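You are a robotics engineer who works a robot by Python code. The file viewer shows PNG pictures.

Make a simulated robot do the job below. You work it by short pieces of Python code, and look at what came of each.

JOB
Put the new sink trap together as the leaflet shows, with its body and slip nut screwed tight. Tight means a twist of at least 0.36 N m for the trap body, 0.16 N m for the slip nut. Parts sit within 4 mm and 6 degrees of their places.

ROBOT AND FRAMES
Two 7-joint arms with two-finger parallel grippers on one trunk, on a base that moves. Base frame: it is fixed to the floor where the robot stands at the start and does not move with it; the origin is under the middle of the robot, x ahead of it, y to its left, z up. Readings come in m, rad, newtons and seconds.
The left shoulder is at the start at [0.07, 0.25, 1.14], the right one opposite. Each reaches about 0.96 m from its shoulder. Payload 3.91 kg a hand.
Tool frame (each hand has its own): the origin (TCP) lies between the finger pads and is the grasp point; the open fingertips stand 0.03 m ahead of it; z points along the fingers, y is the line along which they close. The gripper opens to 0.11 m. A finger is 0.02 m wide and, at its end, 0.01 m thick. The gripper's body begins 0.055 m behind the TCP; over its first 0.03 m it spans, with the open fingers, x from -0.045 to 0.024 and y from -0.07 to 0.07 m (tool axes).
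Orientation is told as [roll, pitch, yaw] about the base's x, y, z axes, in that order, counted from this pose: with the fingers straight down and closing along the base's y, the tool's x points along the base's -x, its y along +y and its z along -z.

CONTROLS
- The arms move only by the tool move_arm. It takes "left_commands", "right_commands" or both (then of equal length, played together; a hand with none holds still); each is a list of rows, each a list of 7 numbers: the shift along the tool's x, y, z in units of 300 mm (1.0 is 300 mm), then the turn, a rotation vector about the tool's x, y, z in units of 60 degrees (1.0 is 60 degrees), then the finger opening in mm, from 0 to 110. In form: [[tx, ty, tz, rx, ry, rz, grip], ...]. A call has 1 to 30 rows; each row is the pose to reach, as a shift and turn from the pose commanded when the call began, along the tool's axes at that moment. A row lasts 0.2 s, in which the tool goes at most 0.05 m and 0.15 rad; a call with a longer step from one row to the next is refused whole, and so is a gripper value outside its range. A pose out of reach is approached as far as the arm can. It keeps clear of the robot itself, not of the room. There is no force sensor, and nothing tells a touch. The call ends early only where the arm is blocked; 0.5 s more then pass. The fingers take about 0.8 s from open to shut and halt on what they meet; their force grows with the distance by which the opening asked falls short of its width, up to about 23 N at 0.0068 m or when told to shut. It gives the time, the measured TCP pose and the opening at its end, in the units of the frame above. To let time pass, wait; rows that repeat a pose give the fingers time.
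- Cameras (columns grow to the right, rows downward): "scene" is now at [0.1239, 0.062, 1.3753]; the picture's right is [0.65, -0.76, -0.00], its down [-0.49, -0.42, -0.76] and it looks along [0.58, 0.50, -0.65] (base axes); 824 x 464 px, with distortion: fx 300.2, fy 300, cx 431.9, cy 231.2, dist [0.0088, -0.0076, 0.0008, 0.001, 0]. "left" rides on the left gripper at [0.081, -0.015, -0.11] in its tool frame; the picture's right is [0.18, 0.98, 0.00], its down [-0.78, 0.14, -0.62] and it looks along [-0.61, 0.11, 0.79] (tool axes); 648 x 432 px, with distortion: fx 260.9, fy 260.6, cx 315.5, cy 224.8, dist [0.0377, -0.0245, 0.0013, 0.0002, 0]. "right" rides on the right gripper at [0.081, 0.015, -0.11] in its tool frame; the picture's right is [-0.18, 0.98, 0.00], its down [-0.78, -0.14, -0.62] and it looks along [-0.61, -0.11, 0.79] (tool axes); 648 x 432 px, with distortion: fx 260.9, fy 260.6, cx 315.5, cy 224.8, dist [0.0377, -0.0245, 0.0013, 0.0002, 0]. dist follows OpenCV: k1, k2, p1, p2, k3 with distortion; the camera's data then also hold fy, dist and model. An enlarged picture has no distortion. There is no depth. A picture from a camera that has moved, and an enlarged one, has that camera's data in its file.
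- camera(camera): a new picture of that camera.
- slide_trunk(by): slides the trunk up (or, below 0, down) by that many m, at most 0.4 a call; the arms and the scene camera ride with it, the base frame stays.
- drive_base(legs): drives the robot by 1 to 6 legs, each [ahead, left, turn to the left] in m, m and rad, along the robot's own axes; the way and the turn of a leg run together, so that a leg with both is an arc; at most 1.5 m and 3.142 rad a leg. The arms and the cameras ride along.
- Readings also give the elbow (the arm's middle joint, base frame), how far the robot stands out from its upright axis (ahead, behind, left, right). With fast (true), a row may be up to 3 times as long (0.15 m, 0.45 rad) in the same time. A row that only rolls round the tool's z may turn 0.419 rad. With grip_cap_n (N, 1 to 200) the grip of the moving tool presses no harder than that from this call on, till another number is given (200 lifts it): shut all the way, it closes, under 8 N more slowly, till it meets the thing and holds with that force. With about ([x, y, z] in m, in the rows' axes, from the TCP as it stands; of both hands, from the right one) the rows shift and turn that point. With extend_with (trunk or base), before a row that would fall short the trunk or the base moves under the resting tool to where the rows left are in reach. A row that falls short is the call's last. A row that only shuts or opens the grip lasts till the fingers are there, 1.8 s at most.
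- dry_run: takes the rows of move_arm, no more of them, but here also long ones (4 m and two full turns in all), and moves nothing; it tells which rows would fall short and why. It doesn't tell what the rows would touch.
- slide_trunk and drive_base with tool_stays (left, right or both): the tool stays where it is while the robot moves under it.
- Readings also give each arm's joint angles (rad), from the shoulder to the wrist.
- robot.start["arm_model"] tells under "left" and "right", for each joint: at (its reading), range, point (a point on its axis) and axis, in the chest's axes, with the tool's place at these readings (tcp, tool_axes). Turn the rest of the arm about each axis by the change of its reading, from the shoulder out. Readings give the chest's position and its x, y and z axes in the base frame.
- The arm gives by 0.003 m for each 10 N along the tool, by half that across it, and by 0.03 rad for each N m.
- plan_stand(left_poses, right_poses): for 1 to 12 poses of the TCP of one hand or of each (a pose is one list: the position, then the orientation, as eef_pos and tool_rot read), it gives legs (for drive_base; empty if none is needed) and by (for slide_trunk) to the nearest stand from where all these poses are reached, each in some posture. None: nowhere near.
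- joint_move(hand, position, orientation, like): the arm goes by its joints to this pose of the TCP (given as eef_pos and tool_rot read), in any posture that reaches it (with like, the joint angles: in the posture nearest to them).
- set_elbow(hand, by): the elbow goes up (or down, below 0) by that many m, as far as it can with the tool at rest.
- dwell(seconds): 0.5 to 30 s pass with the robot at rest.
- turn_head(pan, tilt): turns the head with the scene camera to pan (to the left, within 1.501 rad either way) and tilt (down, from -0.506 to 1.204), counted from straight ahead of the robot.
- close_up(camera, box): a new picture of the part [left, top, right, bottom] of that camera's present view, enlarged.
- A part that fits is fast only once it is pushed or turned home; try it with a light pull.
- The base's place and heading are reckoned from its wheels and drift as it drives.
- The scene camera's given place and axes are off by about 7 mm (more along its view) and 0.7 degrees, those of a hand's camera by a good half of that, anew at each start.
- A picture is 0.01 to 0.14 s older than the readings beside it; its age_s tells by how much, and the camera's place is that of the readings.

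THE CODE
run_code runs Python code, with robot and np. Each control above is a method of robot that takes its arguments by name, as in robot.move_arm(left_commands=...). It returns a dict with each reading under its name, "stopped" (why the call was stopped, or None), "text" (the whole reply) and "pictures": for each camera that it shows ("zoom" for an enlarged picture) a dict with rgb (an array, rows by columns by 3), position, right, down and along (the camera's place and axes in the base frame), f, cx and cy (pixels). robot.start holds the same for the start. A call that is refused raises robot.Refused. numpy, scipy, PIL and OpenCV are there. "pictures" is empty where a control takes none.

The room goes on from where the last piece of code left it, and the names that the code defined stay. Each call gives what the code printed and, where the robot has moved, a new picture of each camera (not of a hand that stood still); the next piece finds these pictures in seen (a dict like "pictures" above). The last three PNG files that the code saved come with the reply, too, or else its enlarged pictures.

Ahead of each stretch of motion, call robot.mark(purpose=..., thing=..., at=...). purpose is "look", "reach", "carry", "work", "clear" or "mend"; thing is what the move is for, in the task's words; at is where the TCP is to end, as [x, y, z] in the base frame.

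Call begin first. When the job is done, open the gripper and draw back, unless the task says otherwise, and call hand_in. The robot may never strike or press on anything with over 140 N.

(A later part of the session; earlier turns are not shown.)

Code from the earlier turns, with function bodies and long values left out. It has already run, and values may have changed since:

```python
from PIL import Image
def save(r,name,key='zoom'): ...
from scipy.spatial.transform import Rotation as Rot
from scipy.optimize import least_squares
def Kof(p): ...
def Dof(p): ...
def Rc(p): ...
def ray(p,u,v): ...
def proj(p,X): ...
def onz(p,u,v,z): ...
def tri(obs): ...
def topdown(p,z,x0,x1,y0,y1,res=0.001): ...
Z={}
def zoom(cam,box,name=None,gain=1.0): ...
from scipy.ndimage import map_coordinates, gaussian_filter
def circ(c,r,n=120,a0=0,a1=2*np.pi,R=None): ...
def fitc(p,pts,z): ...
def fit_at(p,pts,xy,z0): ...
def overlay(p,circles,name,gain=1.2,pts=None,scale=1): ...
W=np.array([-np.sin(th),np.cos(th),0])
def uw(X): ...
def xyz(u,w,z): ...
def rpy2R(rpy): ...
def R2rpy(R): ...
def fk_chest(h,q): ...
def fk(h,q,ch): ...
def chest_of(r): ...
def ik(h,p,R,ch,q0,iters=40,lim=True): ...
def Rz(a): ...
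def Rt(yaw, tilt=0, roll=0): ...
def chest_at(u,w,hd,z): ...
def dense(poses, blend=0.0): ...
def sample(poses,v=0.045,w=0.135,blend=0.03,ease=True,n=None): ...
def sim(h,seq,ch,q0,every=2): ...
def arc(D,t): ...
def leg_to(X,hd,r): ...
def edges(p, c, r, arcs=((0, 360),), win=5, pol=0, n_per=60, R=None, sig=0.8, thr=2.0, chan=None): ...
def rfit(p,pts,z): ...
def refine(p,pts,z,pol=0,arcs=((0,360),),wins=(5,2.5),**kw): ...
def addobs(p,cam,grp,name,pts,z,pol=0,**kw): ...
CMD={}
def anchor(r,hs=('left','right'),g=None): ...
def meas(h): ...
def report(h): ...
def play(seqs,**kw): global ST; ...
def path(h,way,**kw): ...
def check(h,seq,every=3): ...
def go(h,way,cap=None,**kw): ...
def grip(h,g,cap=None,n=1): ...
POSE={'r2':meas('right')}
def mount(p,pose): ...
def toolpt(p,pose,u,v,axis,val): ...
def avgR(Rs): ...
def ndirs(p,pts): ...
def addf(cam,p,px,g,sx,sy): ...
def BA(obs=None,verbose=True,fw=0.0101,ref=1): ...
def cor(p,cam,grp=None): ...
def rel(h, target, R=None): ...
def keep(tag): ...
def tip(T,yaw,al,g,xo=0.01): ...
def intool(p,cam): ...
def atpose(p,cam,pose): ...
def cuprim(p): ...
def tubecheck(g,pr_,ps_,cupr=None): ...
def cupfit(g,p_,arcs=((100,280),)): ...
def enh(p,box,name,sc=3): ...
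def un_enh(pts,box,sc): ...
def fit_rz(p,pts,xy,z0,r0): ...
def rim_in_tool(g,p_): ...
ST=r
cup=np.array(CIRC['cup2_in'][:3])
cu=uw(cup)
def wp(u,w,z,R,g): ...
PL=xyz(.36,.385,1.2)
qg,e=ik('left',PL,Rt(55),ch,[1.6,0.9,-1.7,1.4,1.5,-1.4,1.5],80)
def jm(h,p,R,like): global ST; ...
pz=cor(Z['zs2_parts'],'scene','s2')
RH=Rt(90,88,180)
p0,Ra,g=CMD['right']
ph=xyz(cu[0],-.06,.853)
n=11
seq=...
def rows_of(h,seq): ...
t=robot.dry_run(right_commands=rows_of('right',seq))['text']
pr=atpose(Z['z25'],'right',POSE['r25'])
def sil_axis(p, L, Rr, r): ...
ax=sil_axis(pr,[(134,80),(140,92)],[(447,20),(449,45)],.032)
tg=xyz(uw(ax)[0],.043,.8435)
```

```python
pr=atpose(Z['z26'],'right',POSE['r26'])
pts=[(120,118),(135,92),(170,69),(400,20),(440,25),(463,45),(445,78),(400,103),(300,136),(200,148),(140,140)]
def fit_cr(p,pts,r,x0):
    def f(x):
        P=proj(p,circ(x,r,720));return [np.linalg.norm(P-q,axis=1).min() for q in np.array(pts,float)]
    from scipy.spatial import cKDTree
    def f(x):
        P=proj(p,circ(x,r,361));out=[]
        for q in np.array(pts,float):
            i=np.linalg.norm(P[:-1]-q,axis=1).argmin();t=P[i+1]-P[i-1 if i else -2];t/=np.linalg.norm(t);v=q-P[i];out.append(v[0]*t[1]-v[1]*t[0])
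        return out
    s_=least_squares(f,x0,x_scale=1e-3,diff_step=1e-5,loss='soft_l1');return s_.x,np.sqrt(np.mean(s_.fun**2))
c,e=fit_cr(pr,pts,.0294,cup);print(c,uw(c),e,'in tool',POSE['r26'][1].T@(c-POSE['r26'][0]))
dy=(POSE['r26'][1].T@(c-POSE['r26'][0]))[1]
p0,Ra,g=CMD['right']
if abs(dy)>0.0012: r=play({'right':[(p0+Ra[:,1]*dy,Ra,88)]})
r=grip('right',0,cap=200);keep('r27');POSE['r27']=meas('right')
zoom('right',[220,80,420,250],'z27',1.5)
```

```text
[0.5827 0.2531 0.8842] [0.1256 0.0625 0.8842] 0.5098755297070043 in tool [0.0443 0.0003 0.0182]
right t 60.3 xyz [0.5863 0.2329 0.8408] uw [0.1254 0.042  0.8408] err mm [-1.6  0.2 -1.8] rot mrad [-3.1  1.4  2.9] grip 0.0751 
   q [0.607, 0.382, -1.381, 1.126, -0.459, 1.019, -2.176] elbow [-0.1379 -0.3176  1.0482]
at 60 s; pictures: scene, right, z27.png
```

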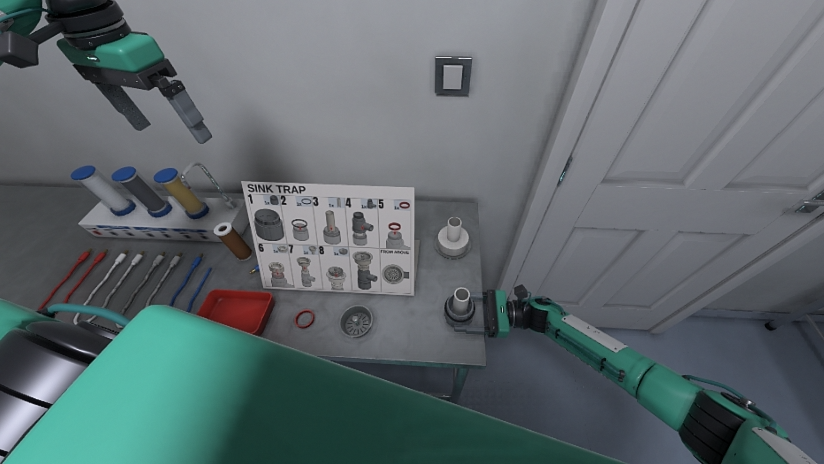

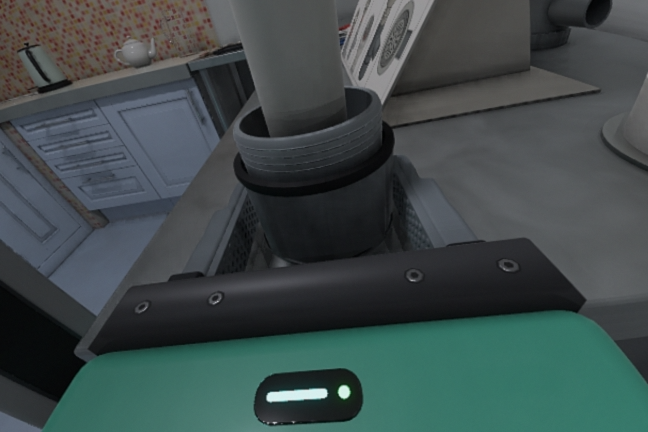

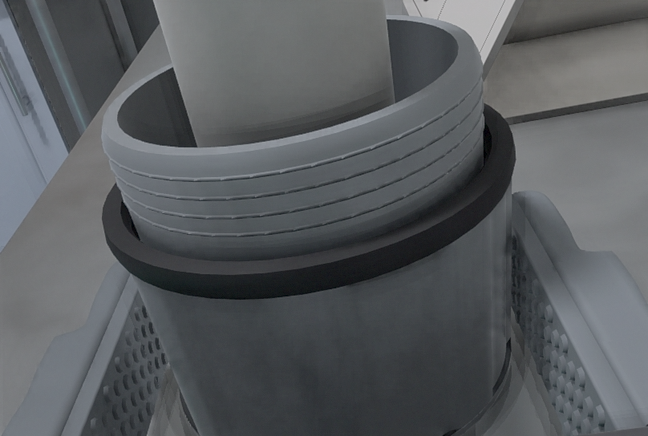

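```python
robot.mark(purpose='reach',thing='trap body',at=[.825,.631,.932])
r=jm('left',PL,Rt(55),qg)
r=go('left',[(xyz(.425,.39,1.15),None,95),(xyz(.433,.39,1.08),None,85)],blend=0.025);keep('l3');POSE['l3']=meas('left');report('right')
```

```text
None
left t 65.2 xyz [0.7551 0.6136 1.2   ] uw [0.361  0.3854 1.2   ] err mm [0.9 0.6 0. ] rot mrad [-1.5  4.   4.2] grip 0.1101 
   q [1.639, 1.093, -1.574, 1.635, 1.607, -1.623, 1.749] elbow [0.0811 0.6297 1.3714]
left t 66.7 xyz [0.8267 0.6321 1.0784] uw [0.4348 0.3905 1.0784] err mm [ 1.6  0.8 -1.6] rot mrad [4.5 0.2 4.3] grip 0.0846 
   q [1.457, 0.937, -1.623, 1.311, 1.536, -1.414, 1.585] elbow [0.1191 0.5856 1.3283]
right t 66.7 xyz [0.5876 0.2338 0.8414] uw [0.1269 0.0426 0.8414] err mm [-0.3  1.1 -1.2] rot mrad [1.9 1.4 3. ] grip 0.0751 
   q [0.606, 0.379, -1.386, 1.114, -0.45, 1.023, -2.19] elbow [-0.1378 -0.3168  1.0518]
at 67 s; pictures: scene, left
```

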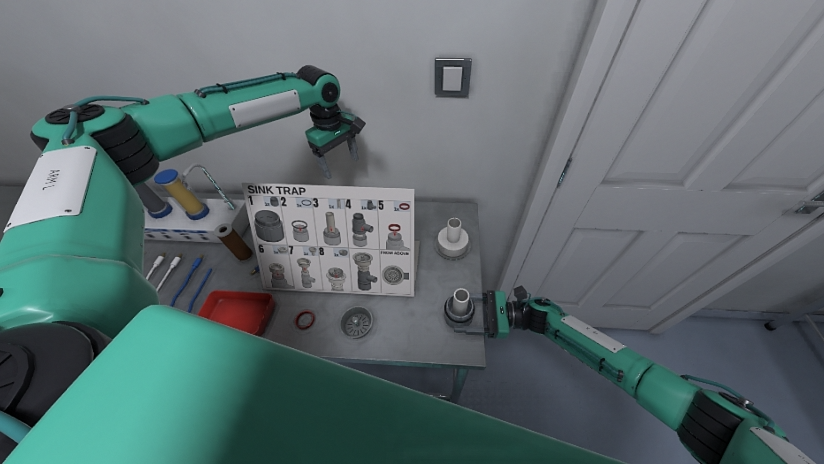

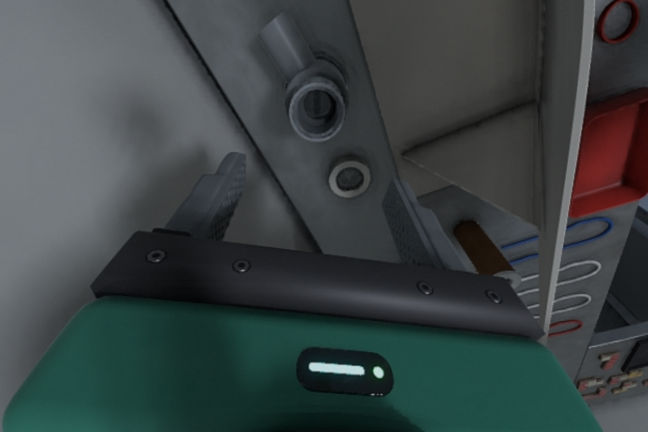

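```python
zoom('left',[250,5,385,150],'zl3_body',1.6)
zoom('left',[310,145,390,210],'zl3_nut',1.6)
```

```text
at 67 s; pictures: zl3_body.png, zl3_nut.png
```

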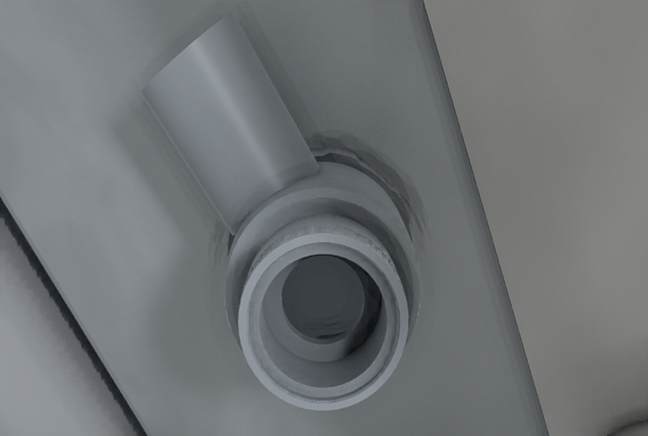

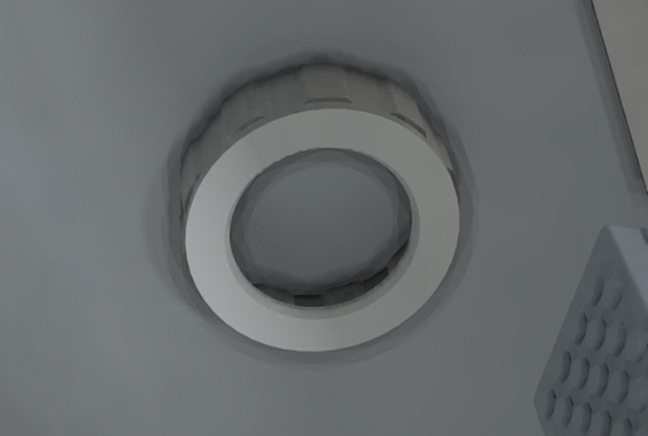

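```python
pl=atpose(Z['zl3_body'],'left',POSE['l3'])
for z in(.918,.922,.926):
    c,e=refine(pl,[(238,322),(262,258),(322,233),(385,258),(409,320),(385,385),(323,411),(262,385)],z,0,wins=(3,2));print('top outer',c)
bt,e=refine(pl,[(238,322),(262,258),(322,233),(385,258),(409,320),(385,385),(323,411),(262,385)],.922,0,wins=(3,2))
print('base',fitc(pl,[(315,150),(345,153),(385,178),(412,228),(419,300),(224,270),(226,240)],.8185))
print('top inner',fitc(pl,[(248,322),(268,265),(322,243),(378,265),(399,320),(378,378),(323,401),(268,378)],.922))
print('bore',fit_rz(pl,[(259,318),(280,270),(322,255),(370,275),(388,320),(368,370),(323,387),(277,368)],bt[:2],.915,.02))
print('hole',fit_rz(pl,[(282,298),(295,268),(322,256),(352,268),(365,298),(352,328),(323,339),(294,328)],bt[:2],.88,.018))
print('outlet tip',onz(pl,141,91,.8634),onz(pl,222,17,.8634))
pn=atpose(Z['zl3_nut'],'left',POSE['l3'])
for z in(.836,.840):
    c,e=refine(pn,[(185,240),(225,153),(325,109),(420,137),(460,215),(420,305),(320,352),(225,322)],z,-1,wins=(4,2));print('nut top',c,uw(c[:3]))
    print('nut hole',fitc(pn,[(230,232),(260,172),(325,148),(385,166),(412,220),(385,280),(322,307),(258,290)],z))
print('nut base',fitc(pn,[(180,185),(215,108),(260,78),(325,63),(385,76),(425,108),(455,170)],.8185))
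overlay(pl,[bt],'a.png',1.6)
```

```text
top outer [0.8261 0.6307 0.918  0.0273 0.    ]
top outer [0.8259 0.6296 0.922  0.0269 0.    ]
top outer [0.8257 0.6285 0.926  0.0265 0.    ]
base [0.8267 0.6354 0.8185 0.0421 0.0011]
top inner [0.8257 0.6294 0.922  0.0242 0.0003]
bore (array([0.919 , 0.0206]), np.float64(0.00041258786866738353))
hole (array([0.8887, 0.0141]), np.float64(0.000925235801938519))
outlet tip [0.8699 0.5587 0.8634] [0.838  0.5472 0.8634]
nut top [0.8061 0.7574 0.836  0.0307 0.    ] [0.4374 0.5175 0.836 ]
nut hole [0.806  0.756  0.836  0.0203 0.0001]
nut top [0.8061 0.7551 0.84   0.0303 0.    ] [0.437  0.5152 0.84  ]
nut hole [0.8061 0.7538 0.84   0.0201 0.0001]
nut base [0.8055 0.7562 0.8185 0.0319 0.0003]
at 67 s; pictures: a.png
```

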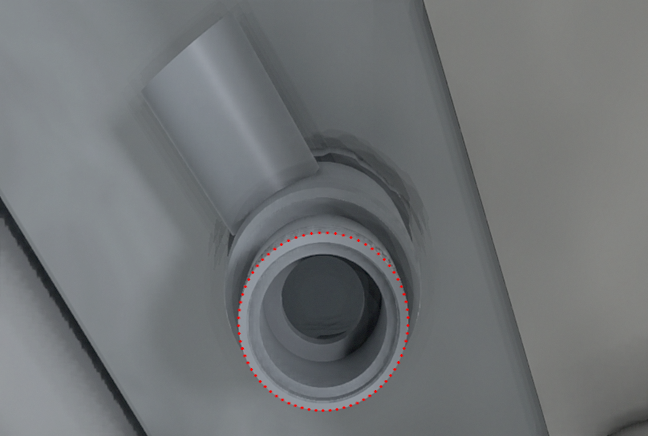

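```python
NUT=np.array([.806,.757,.8375])
r=go('left',[(rel('left',[.826,.631,.962]),None,78)],v=0.04);keep('l4');POSE['l4']=meas('left')
zoom('left',[240,70,400,230],'zl4',1.6)
zoom('scene',[210,90,380,220],'zl4s',1.2)
```

```text
left t 68.5 xyz [0.8256 0.6282 0.9623] uw [0.433  0.3869 0.9623] err mm [ 1.2 -2.  -1.3] rot mrad [1.6 3.6 5.2] grip 0.0787 
   q [1.281, 0.86, -1.641, 1.185, 1.499, -1.232, 1.55] elbow [0.1256 0.562  1.2792]
at 69 s; pictures: scene, left, zl4.png, zl4s.png
```

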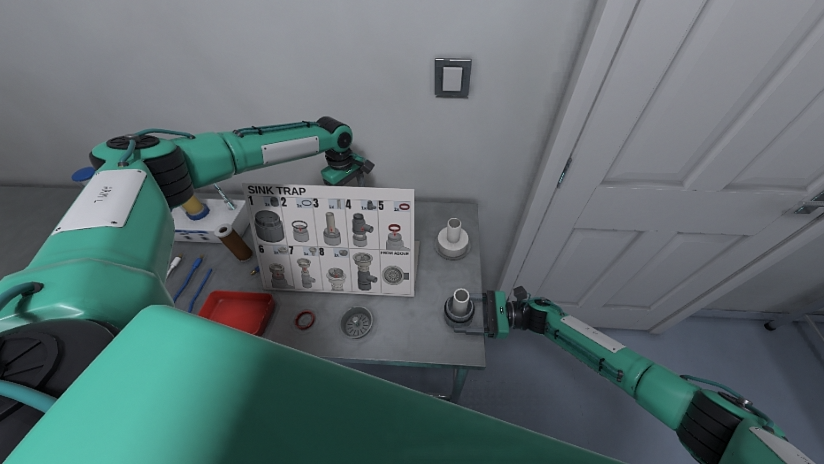

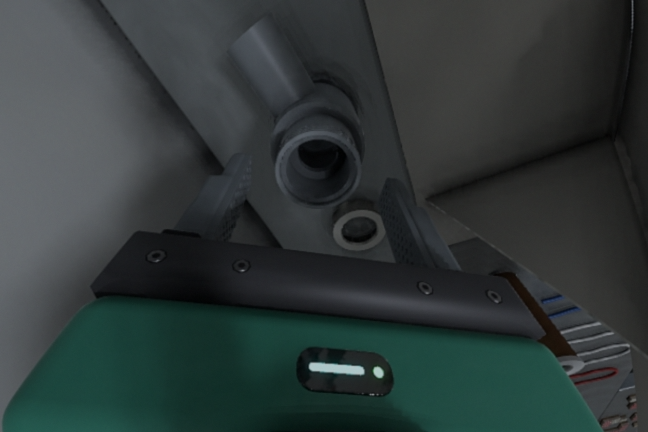

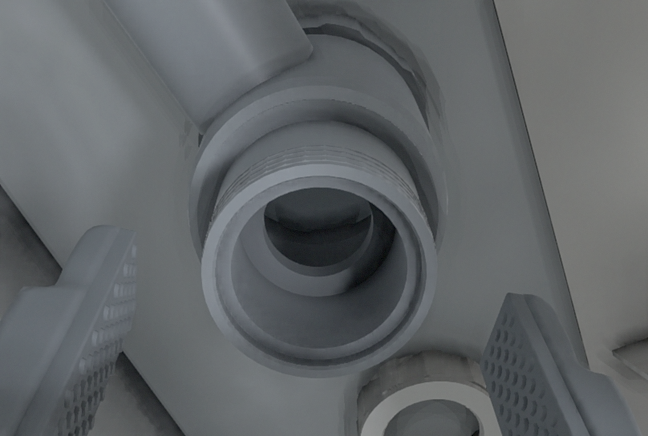

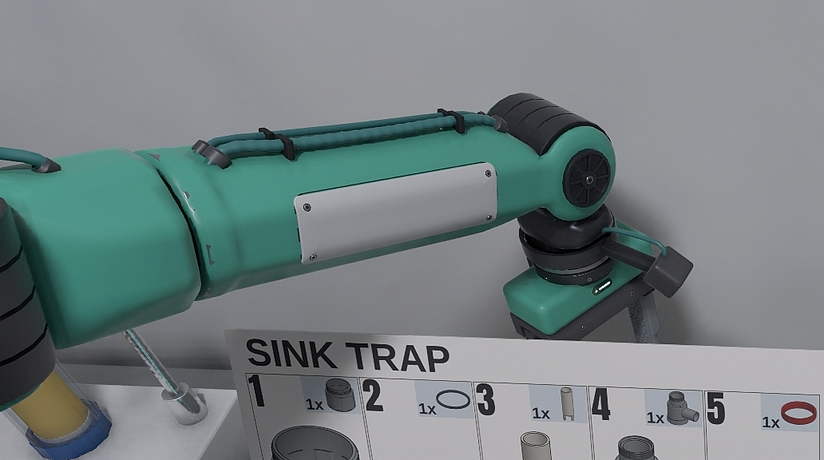

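```python
pl4=atpose(Z['zl4'],'left',POSE['l4'])
for z in(.917,.919,.921):
    c,e=refine(pl4,[(201,275),(232,200),(318,164),(405,198),(438,268),(405,345),(320,378),(235,348)],z,0,wins=(3,2));c3=refine(pl,bt,z,0,wins=(6,2))[0];print(c,c3)
pn4=atpose(zoom('left',[320,190,400,260],'zl4n',1.6),'left',POSE['l4'])
c,e=refine(pl4,[(201,275),(232,200),(318,164),(405,198),(438,268),(405,345),(320,378),(235,348)],.9195,0,wins=(3,2))
print('in tool',POSE['l4'][1].T@(c[:3]-POSE['l4'][0]))
print('shoulder',fit_rz(pl4,[(196,215),(225,135),(270,105),(320,97),(380,110),(425,155),(440,215)],c[:2],.886,.033))
print('neck base',fit_rz(pl4,[(218,190),(250,145),(320,120),(385,140),(418,190)],c[:2],.886,.027))
print('recess',fit_rz(pl4,[(216,272),(243,207),(320,176),(395,207),(424,268),(395,335),(320,364),(243,338)],c[:2],.919,.024))
print('bore',fit_rz(pl4,[(231,268),(255,212),(320,187),(385,212),(408,265),(385,322),(320,348),(255,325)],c[:2],.915,.02))
print('bore bottom',fit_rz(pl4,[(243,245),(270,283),(320,297),(370,275),(393,235)],c[:2],.886,.02))
```

```text
[0.826  0.6312 0.917  0.0278 0.    ] [0.8262 0.631  0.917  0.0274 0.    ]
[0.8258 0.6301 0.919  0.0275 0.    ] [0.8261 0.6304 0.919  0.0272 0.    ]
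[0.8256 0.6291 0.921  0.0271 0.    ] [0.826  0.6299 0.921  0.027  0.    ]
in tool [-0.0016  0.0004  0.0428]
shoulder (array([0.887 , 0.0327]), np.float64(0.0003867458923061534))
neck base (array([0.8894, 0.0278]), np.float64(0.00048226350654347744))
recess (array([0.9184, 0.0243]), np.float64(0.00042039479686026976))
bore (array([0.9156, 0.021 ]), np.float64(0.0002447887484699762))
bore bottom (array([0.8892, 0.0205]), np.float64(0.00041425154283119756))
at 69 s; pictures: zl4n.png
```

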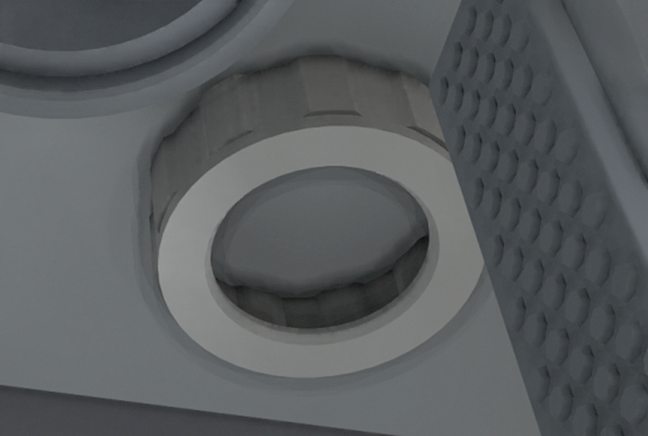

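```python
r=go('left',[(rel('left',[.8257,.6294,.9255]),None,70)],v=0.018);keep('l5');POSE['l5']=meas('left')
def neckfit(p_,guess):
    pt=intool(p_,'left');c,e=refine(pt,[*guess,.027],guess[2],0,wins=(6,2),arcs=((100,260),(-60,60)));o=pt['position'][2];z=o+(guess[2]-o)*.0271/c[3];return fitc(pt,e,z)
print(neckfit(zoom('left',[235,100,405,270],'zl5',1.6),[0,0,.005]))
```

```text
left t 70.0 xyz [0.8249 0.6298 0.9253] uw [0.4326 0.3886 0.9253] err mm [ 0.4 -1.6 -1.5] rot mrad [-2.   5.3  2.2] grip 0.0693 
   q [1.22, 0.829, -1.634, 1.127, 1.491, -1.18, 1.525] elbow [0.1292 0.5513 1.2619]
[-0.0008  0.001   0.0071  0.0271  0.0002]
at 70 s; pictures: scene, left, zl5.png
```

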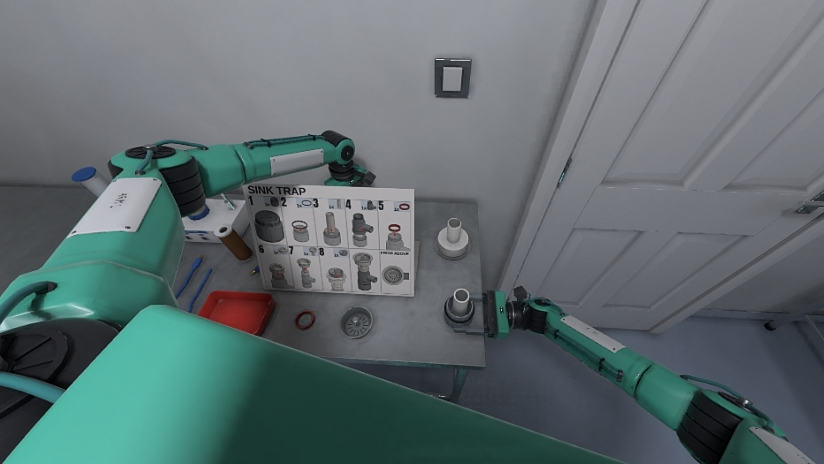

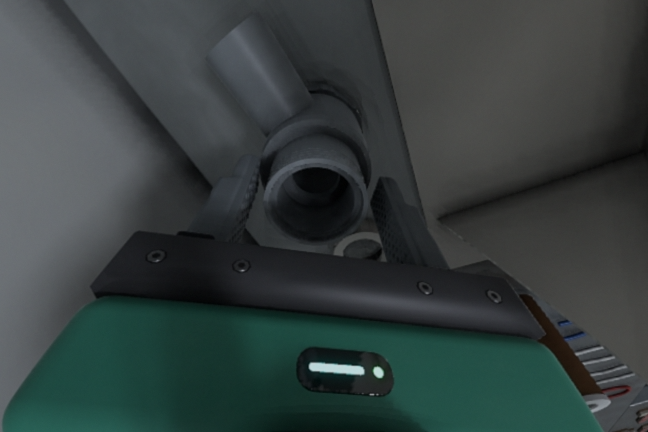

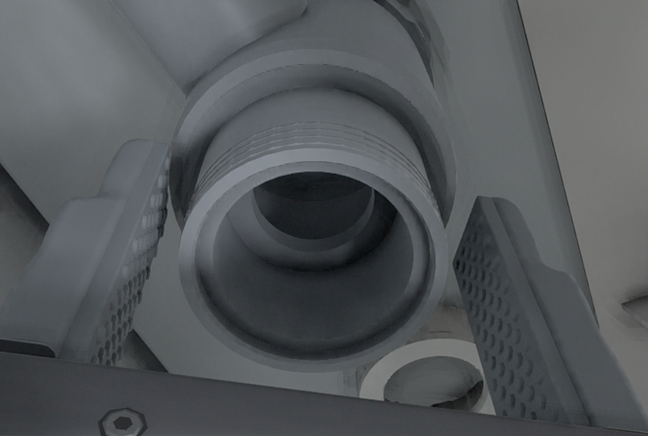

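```python
r=grip('left',0,cap=200);keep('l6');POSE['l6']=meas('left')
nk=neckfit(zoom('left',[235,100,405,270],'zl6',1.6),[0,0,.006]);print(nk)
zoom('left',[255,60,385,150],'zl6b',1.8)
cupL=np.array([.5845,.2520,.883])
p0,Ra,g=CMD['left'];YAW0=108
seq=path('left',[p0+[0,0,.05],(xyz(.435,.36,1.04),Rt(58)),(xyz(.425,.19,1.078),Rt(70)),(xyz(.37,.07,1.078),Rt(82)),([cupL[0],cupL[1],1.072],Rt(YAW0)),[cupL[0],cupL[1],1.04],[cupL[0],cupL[1],1.008]],v=0.04,blend=0.025)
q=check('left',seq)
```

```text
left t 71.1 xyz [0.825  0.6297 0.9255] uw [0.4326 0.3885 0.9255] err mm [ 0.5 -1.7 -1.3] rot mrad [-1.   2.6  2.2] grip 0.0533 
   q [1.22, 0.831, -1.634, 1.127, 1.487, -1.178, 1.527] elbow [0.1292 0.5513 1.2619]
[-0.0011 -0.0002  0.0085  0.0271  0.0003]
0 [0.432 0.39  0.954] q [ 1.26  0.85 -1.63  1.16  1.49 -1.22  1.53] elbow [0.13  0.561 1.273] 
3 [0.433 0.331 1.046] q [ 1.39  0.83 -1.6   1.28  1.5  -1.38  1.75] elbow [0.144 0.551 1.309] 
6 [0.427 0.217 1.072] q [ 1.43  0.65 -1.59  1.27  1.5  -1.43  2.06] elbow [0.176 0.485 1.314] 
9 [0.387 0.107 1.078] q [ 1.44  0.48 -1.6   1.3   1.48 -1.46  2.44] elbow [0.194 0.42  1.312] 
12 [0.288 0.067 1.076] q [ 1.42  0.48 -1.61  1.6   1.44 -1.47  2.95] elbow [0.193 0.423 1.307] 
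14 [0.209 0.064 1.074] q [ 0.81  0.34 -0.87  1.81  0.9  -2.    2.99] elbow [0.109 0.391 1.106] ERR 0.017
15 [0.17  0.063 1.073] q [ 0.68  0.32 -0.8   1.9   0.8  -2.    2.99] elbow [0.075 0.392 1.07 ] ERR 0.048
16 [0.133 0.061 1.066] q [ 0.52  0.27 -0.73  2.    0.64 -2.    2.99] elbow [0.025 0.387 1.03 ] ERR 0.069
17 [0.127 0.061 1.028] q [ 0.44  0.23 -0.73  1.98  0.54 -2.    2.99] elbow [-0.002  0.38   1.012] ERR 0.051
18 [0.127 0.061 1.008] q [ 0.42  0.22 -0.73  1.96  0.51 -2.    2.99] elbow [-0.01   0.377  1.007] ERR 0.040
19 rows; left hand would fall short: row 15, 16, 17, 18, 19 (row 15: joint 6, 7 at its end (1 is at the shoulder); short by 0.015 m and 0.035 rad; another posture of the arm reaches the last pose; with extend_with the robot looks for a place from which the rows are in reach)
at 71 s; pictures: scene, left, zl6.png, zl6b.png
```

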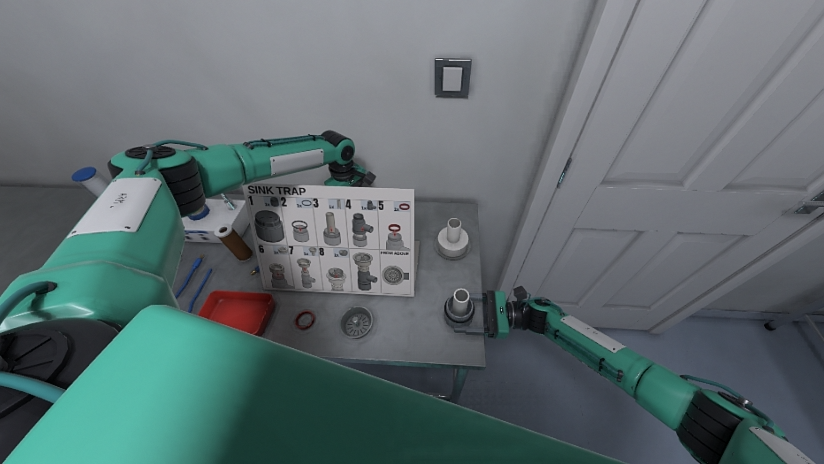

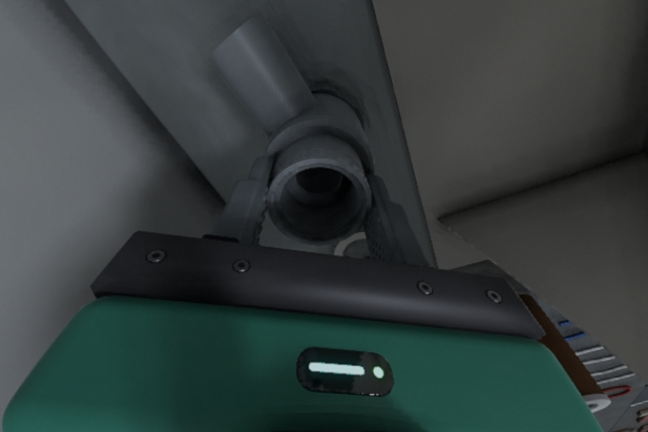

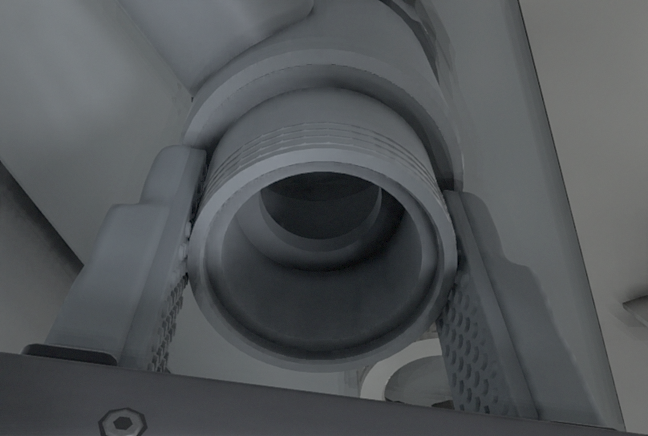

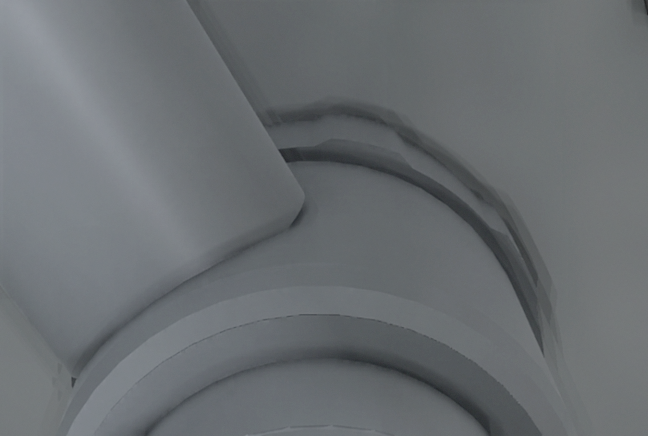

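```python
YAW0=55
seq=path('left',[p0+[0,0,.05],xyz(.435,.36,1.04),xyz(.425,.19,1.078),xyz(.37,.07,1.078),[cupL[0],cupL[1],1.075],[cupL[0],cupL[1],1.055]],v=0.04,blend=0.025)
q=check('left',seq)
robot.mark(purpose='carry',thing='trap body',at=[float(cupL[0]),float(cupL[1]),.99])
r=play({'left':seq});keep('l7');POSE['l7']=meas('left')
r=robot.camera(camera='right');Image.fromarray(r['pictures']['right']['rgb']).save('a.png')
zoom('scene',[410,250,520,340],'zl7s',1.4)
```

```text
0 [0.432 0.39  0.954] q [ 1.26  0.85 -1.63  1.16  1.49 -1.22  1.53] elbow [0.13  0.561 1.273] 
3 [0.433 0.332 1.046] q [ 1.39  0.83 -1.6   1.28  1.5  -1.38  1.66] elbow [0.144 0.551 1.309] 
6 [0.427 0.218 1.072] q [ 1.43  0.65 -1.6   1.27  1.5  -1.43  1.83] elbow [0.176 0.485 1.315] 
9 [0.388 0.108 1.078] q [ 1.44  0.48 -1.6   1.3   1.48 -1.45  2.03] elbow [0.194 0.421 1.313] 
12 [0.29  0.067 1.077] q [ 1.44  0.48 -1.62  1.59  1.45 -1.46  2.32] elbow [0.194 0.422 1.31 ] 
15 [0.173 0.063 1.076] q [ 1.42  0.5  -1.65  1.92  1.39 -1.48  2.63] elbow [0.191 0.431 1.304] 
17 [0.127 0.061 1.055] q [ 1.38  0.48 -1.68  2.01  1.33 -1.46  2.76] elbow [0.19  0.424 1.289] 
18 rows; every row is in reach
left t 75.8 xyz [0.5842 0.2538 1.0551] uw [0.1272 0.0629 1.0551] err mm [-0.3  1.8  0.1] rot mrad [-1.   2.6  2.2] grip 0.0533 
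   q [1.386, 0.49, -1.696, 2.026, 1.326, -1.454, 2.765] elbow [0.1886 0.4261 1.2957]
at 76 s; pictures: scene, left, a.png, zl7s.png
```

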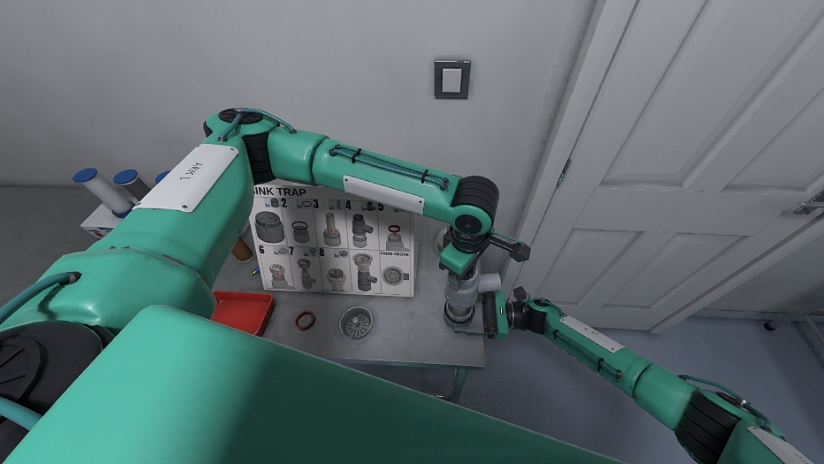

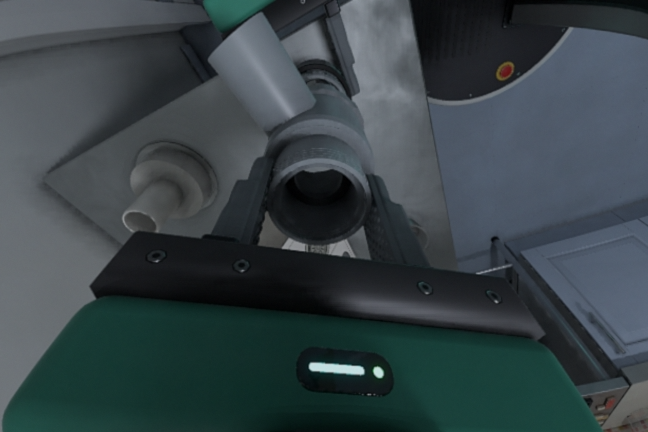

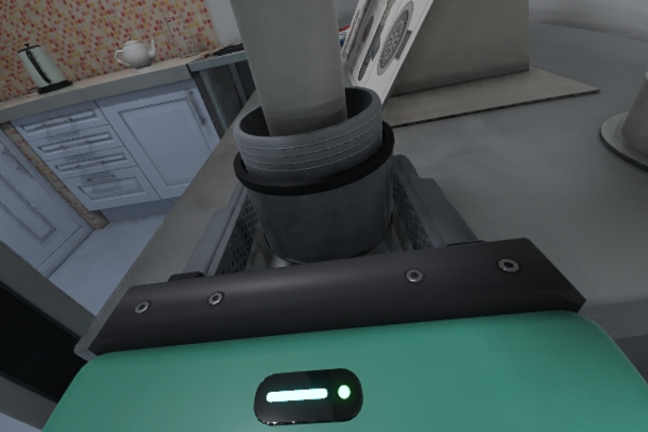

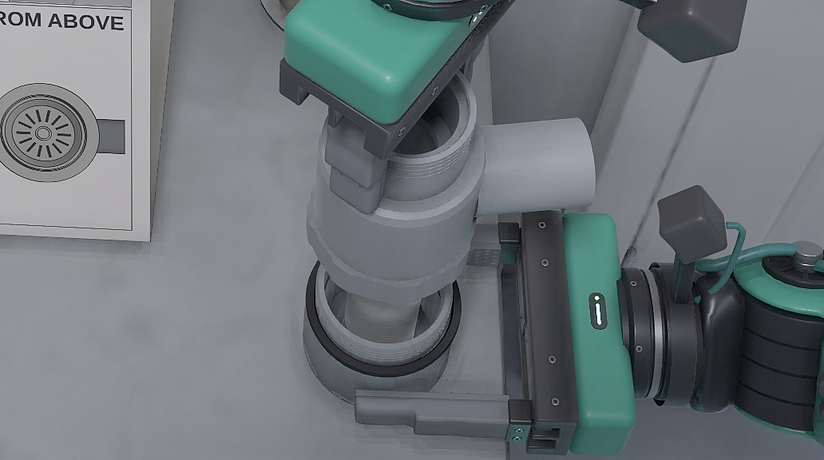

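```python
r=go('left',[CMD['left'][0]+[.0003,-.0015,-.055]],v=0.022);keep('l8');POSE['l8']=meas('left');POSE['r8']=meas('right')
zoom('right',[200,20,420,200],'z28',1.6)
zoom('scene',[425,270,505,335],'zl8s',1.4)
```

```text
left t 77.1 xyz [0.5844 0.2529 1.    ] uw [0.1272 0.062  1.    ] err mm [-0.4  2.4  0. ] rot mrad [-1.   2.6  2.2] grip 0.0533 
   q [1.299, 0.476, -1.745, 1.965, 1.225, -1.395, 2.747] elbow [0.1844 0.4223 1.2653]
at 77 s; pictures: scene, left, z28.png, zl8s.png
```

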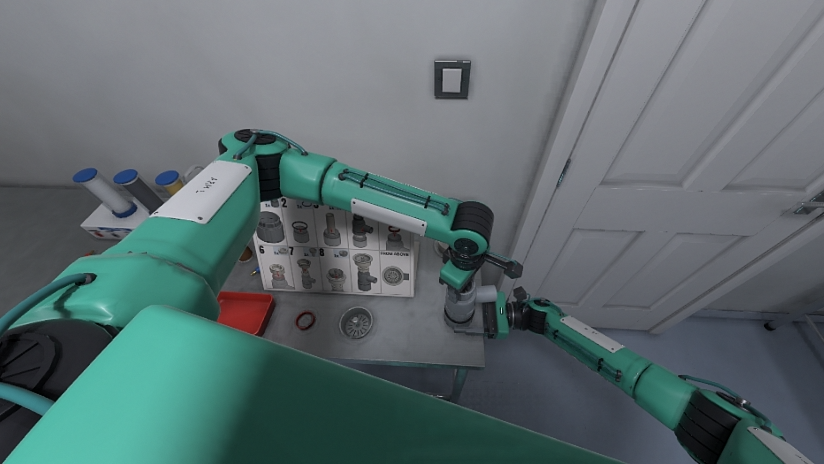

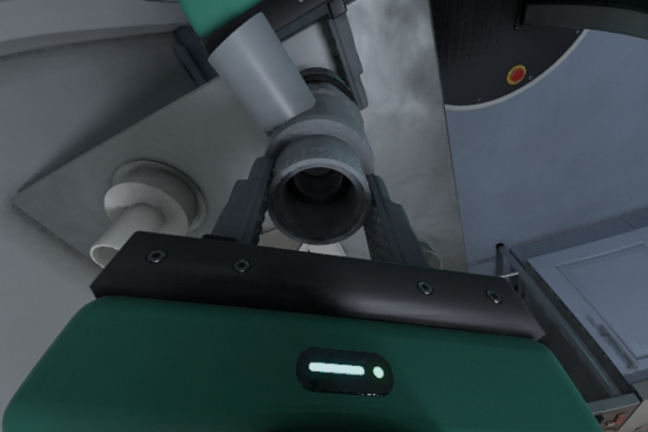

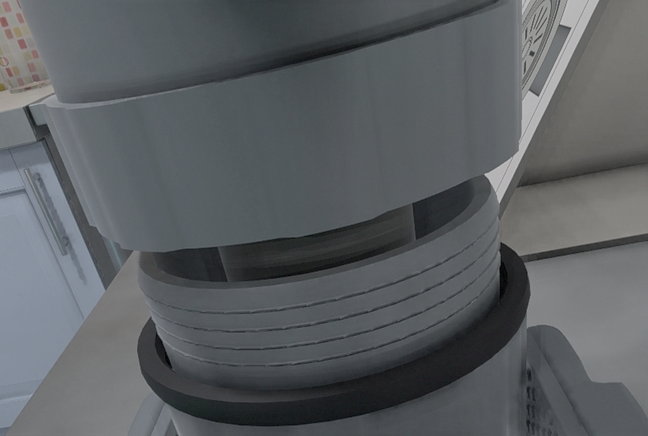

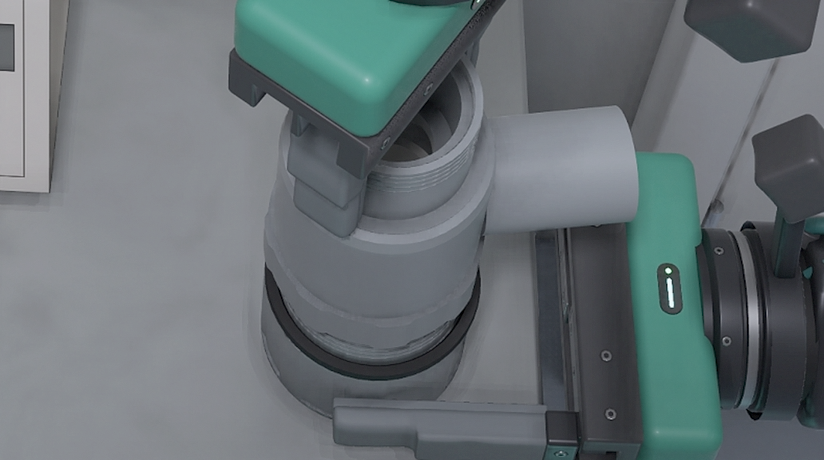

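```python
def vedge(p,a,b,win=5,n=12,pol=0):
    g=gaussian_filter(p['rgb'].astype(float).mean(2),.8);a=np.array(a,float);b=np.array(b,float);t=(b-a)/np.linalg.norm(b-a);nn=np.array([t[1],-t[0]]);out=[]
    s_=np.arange(-win-1,win+1.01,.25)
    for k in np.linspace(0,1,n):
        q=a+(b-a)*k;L=q+s_[:,None]*nn
        v=np.mean([map_coordinates(g,[(L+j*t)[:,1],(L+j*t)[:,0]],order=1) for j in(-2,-1,0,1,2)],0);d=np.abs(v[8:]-v[:-8]);i=d.argmax();out.append(q+nn*s_[4:-4][i])
    return np.array(out)
def bear(p,pts,cx):
    # sideways distance of each silhouette ray from a vertical axis at cx, and the height there
    out=[]
    for px in pts:
        o,d=ray(p,*px);h=np.linalg.norm(d[:2]);d2=d[:2]/h;v=np.array(cx[:2])-o[:2];out.append((v[0]*d2[1]-v[1]*d2[0],o[2]+d[2]/h*(v@d2)))
    return np.array(out)
def silh(p,L,Rr,cx,name,win=5):
    l_=bear(p,vedge(p,*L,win),cx);r_=bear(p,vedge(p,*Rr,win),cx);a,b=np.median(l_[:,0]),np.median(r_[:,0])
    print(name,'offset to left mm %.2f  r %.2f  z %.3f..%.3f'%((a+b)/2*1e3,(a-b)/2*1e3,l_[0,1],l_[-1,1]),'slope',np.round([np.polyfit(x[:,1],x[:,0],1)[0] for x in(l_,r_)],3));return (a+b)/2
pr=atpose(Z['z28'],'right',POSE['r8']);cR=np.array([.583,.2527])
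silh(pr,[(50,112),(88,218)],[(521,20),(519,135)],cR,'collar');silh(pr,[(140,283),(150,315)],[(499,208),(500,240)],cR,'neck')
ps=cor(Z['zl8s'],'scene');cS=np.array([.585,.2515])
silh(ps,[(278,165),(271,205)],[(489,205),(485,232)],cS,'body',4);silh(ps,[(265,235),(265,260)],[(481,245),(479,265)],cS,'collar',3)
print('rim',fit_cr(cor(Z['zl7s'],'scene'),[(325,293),(332,318),(352,337),(382,344),(415,335),(436,315),(441,295)],.0294,cup))
print('rim z fixed',refine(cor(Z['zl7s'],'scene'),[(325,293),(332,318),(352,337),(382,344),(415,335),(436,315),(441,295)],.883,1,arcs=((100,270),),wins=(3,2))[0])
print('neck top scene',refine(ps,[(368,170),(400,175),(440,163),(470,135),(476,100),(465,72)],.9935,0,arcs=((200,320),),wins=(4,2))[0])
print('shoulder',fit_at(ps,[(360,243),(390,244),(430,235),(470,205),(492,165),(279,165),(290,205)],cS,.96))
```

```text
collar offset to left mm -0.85  r 36.79  z 0.909..0.894 slope [-0.047 -0.014]
neck offset to left mm -0.96  r 32.61  z 0.882..0.876 slope [ 0.088 -0.128]
body offset to left mm 0.25  r 35.57  z 0.943..0.914 slope [-0.076  0.053]
collar offset to left mm 0.73  r 37.26  z 0.890..0.869 slope [ 0.049 -0.016]
rim (array([0.5936, 0.2521, 0.8604]), np.float64(1.0815658958787788))
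rim z fixed [0.585  0.2509 0.883  0.0294 0.    ]
neck top scene [0.5856 0.2553 0.9935 0.0279 0.0001]
shoulder [0.5849 0.2542 0.964  0.035  0.0009]
at 77 s; pictures: none, as the robot has not moved
```

```python
p=zoom('scene',[438,285,484,330],'zl8t',1.5);ps=cor(p,'scene')
overlay(ps,[[*cS,.911,.0373],[*cS,.963,.0355],[*cS,.9935,.027],[*cS,.893,.0373],[*cS,.845,.0375]],'a.png',1.5)
p=zoom('left',[275,50,375,150],'zl8b',1.9)
```

```text
at 77 s; pictures: zl8t.png, a.png, zl8b.png
```

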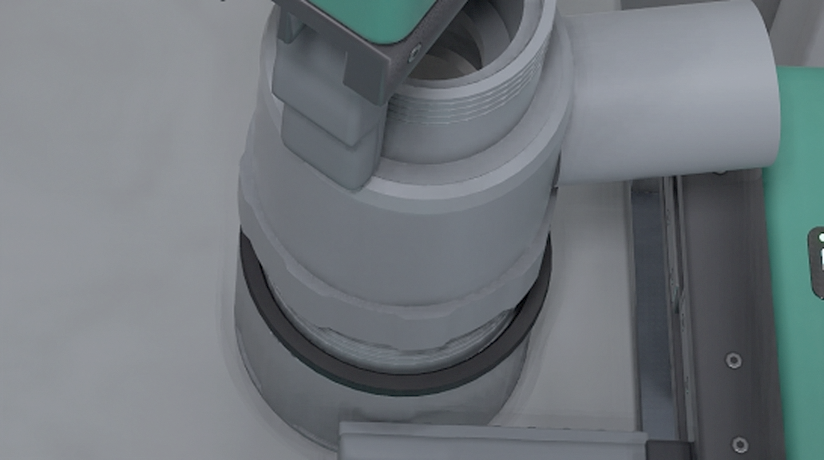

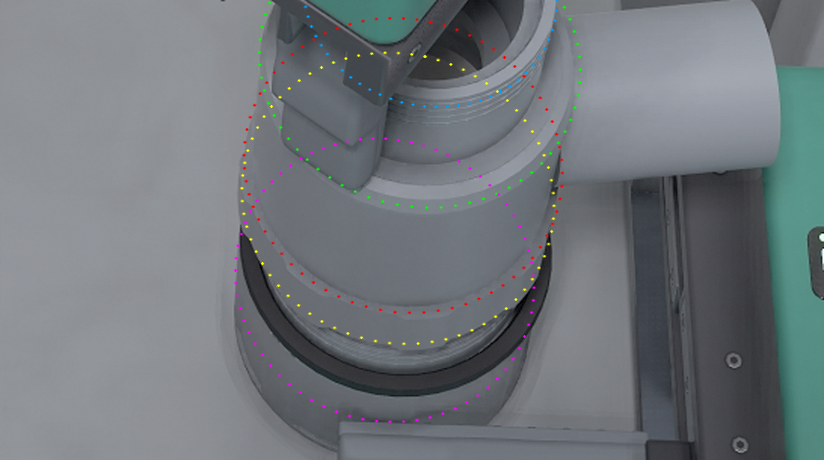

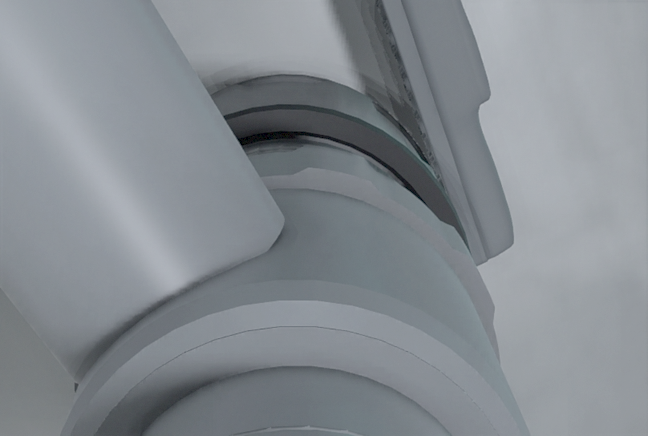

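```python
p0,Ra,g=CMD['left'];d=-.0013*W
r=play({'left':[(p0+d+[0,0,dz],Ra,g) for dz in(-.003,-.007,-.010,-.012,-.014,-.016)]});keep('l9');POSE['l9']=meas('left');report('right')
zoom('right',[200,40,420,220],'z29',1.6)
zoom('scene',[438,285,484,330],'zl9t',1.5)
```

```text
left t 78.6 xyz [0.5842 0.2498 0.9859] uw [0.1265 0.059  0.9859] err mm [-0.8  0.6  1.9] rot mrad [2.6 3.2 5.3] grip 0.0533 
   q [1.29, 0.463, -1.77, 1.944, 1.21, -1.372, 2.749] elbow [0.1809 0.4192 1.2591]
right t 78.6 xyz [0.5876 0.2319 0.841 ] uw [0.1265 0.0408 0.841 ] err mm [-0.3 -0.8 -1.6] rot mrad [ 2.3 -0.7  2. ] grip 0.0753 
   q [0.604, 0.372, -1.384, 1.098, -0.45, 1.033, -2.197] elbow [-0.1343 -0.316   1.0525]
at 79 s; pictures: scene, right, left, z29.png, zl9t.png
```

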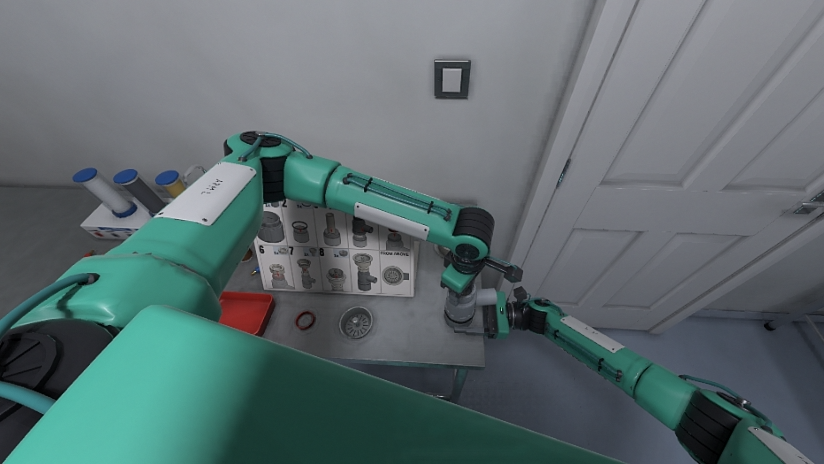

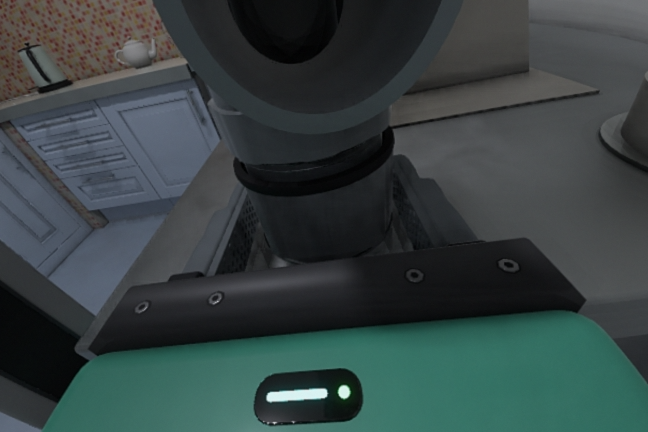

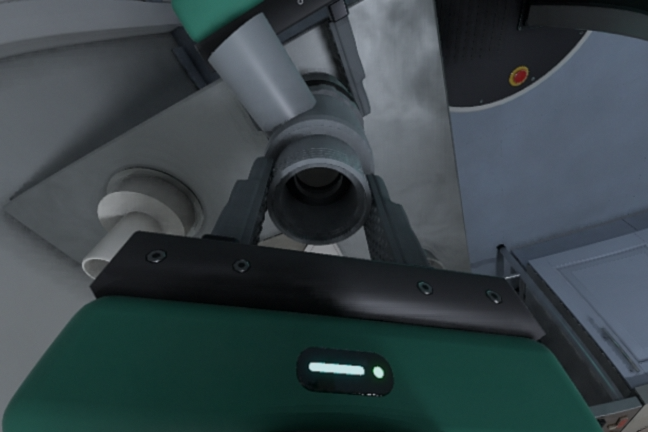

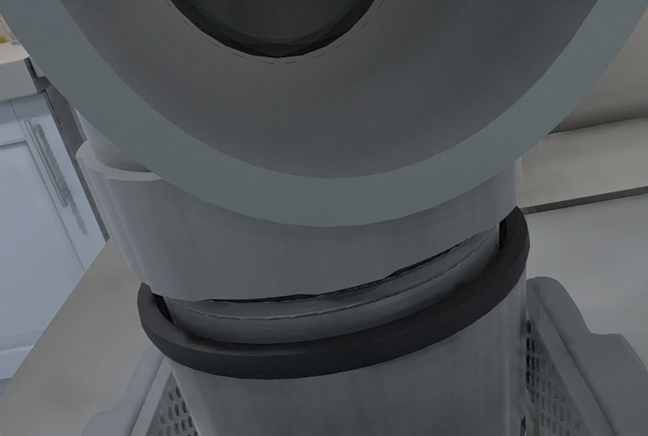

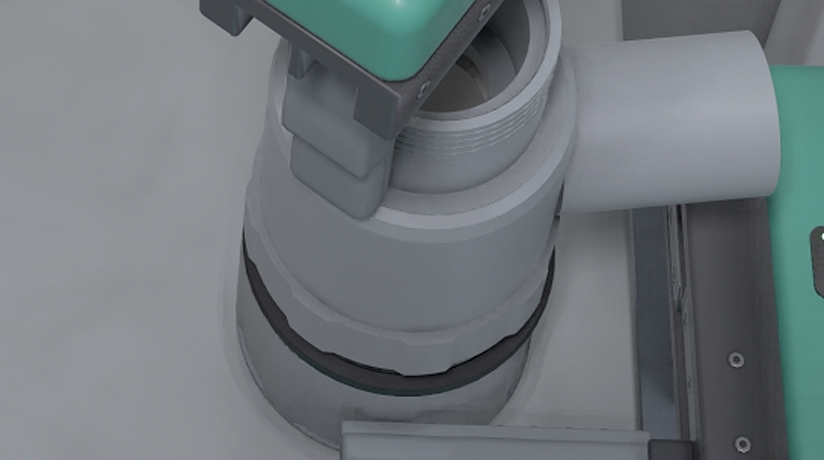

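```python
def roll(h,ang,dz=0,step=0.3,g=None,about=(0,0),**kw):
    p0,Ra,g0=CMD[h];g=g0 if g is None else g;n=int(np.ceil(abs(ang)/step));a0=np.array([*about,0]);seq=[]
    for k in range(1,n+1):
        R=Ra@Rz(ang*k/n);seq.append((p0+Ra@a0-R@a0+Ra[:,2]*dz*k/n,R,g))
    return play({h:seq},**kw)
print(ST.get("left joints allow a turn about the tool's z of"))
robot.mark(purpose='work',thing='trap body',at=[.5845,.2505,.977])
try: r=roll('left',2.8,dz=.0015,step=0.28)
except robot.Refused as e: print('refused',e)
keep('l10');POSE['l10']=meas('left');report('right')
zoom('right',[200,40,420,220],'z30',1.6)
```

```text
[5.76, -0.349]
left t 81.0 xyz [0.5842 0.2484 0.9835] uw [0.1262 0.0576 0.9835] err mm [-0.8 -0.8  1. ] rot mrad [ 2.3  3.8 -1.7] grip 0.0533 
   q [1.515, 0.384, -2.039, 1.934, 1.332, -1.14, 0.017] elbow [0.2005 0.382  1.3344]
right t 81.0 xyz [0.5877 0.2321 0.8409] uw [0.1267 0.041  0.8409] err mm [-0.2 -0.6 -1.7] rot mrad [ 1.5  6.3 -0.1] grip 0.0753 
   q [0.602, 0.368, -1.386, 1.089, -0.449, 1.035, -2.196] elbow [-0.1352 -0.3163  1.0551]
at 81 s; pictures: scene, right, left, z30.png
```

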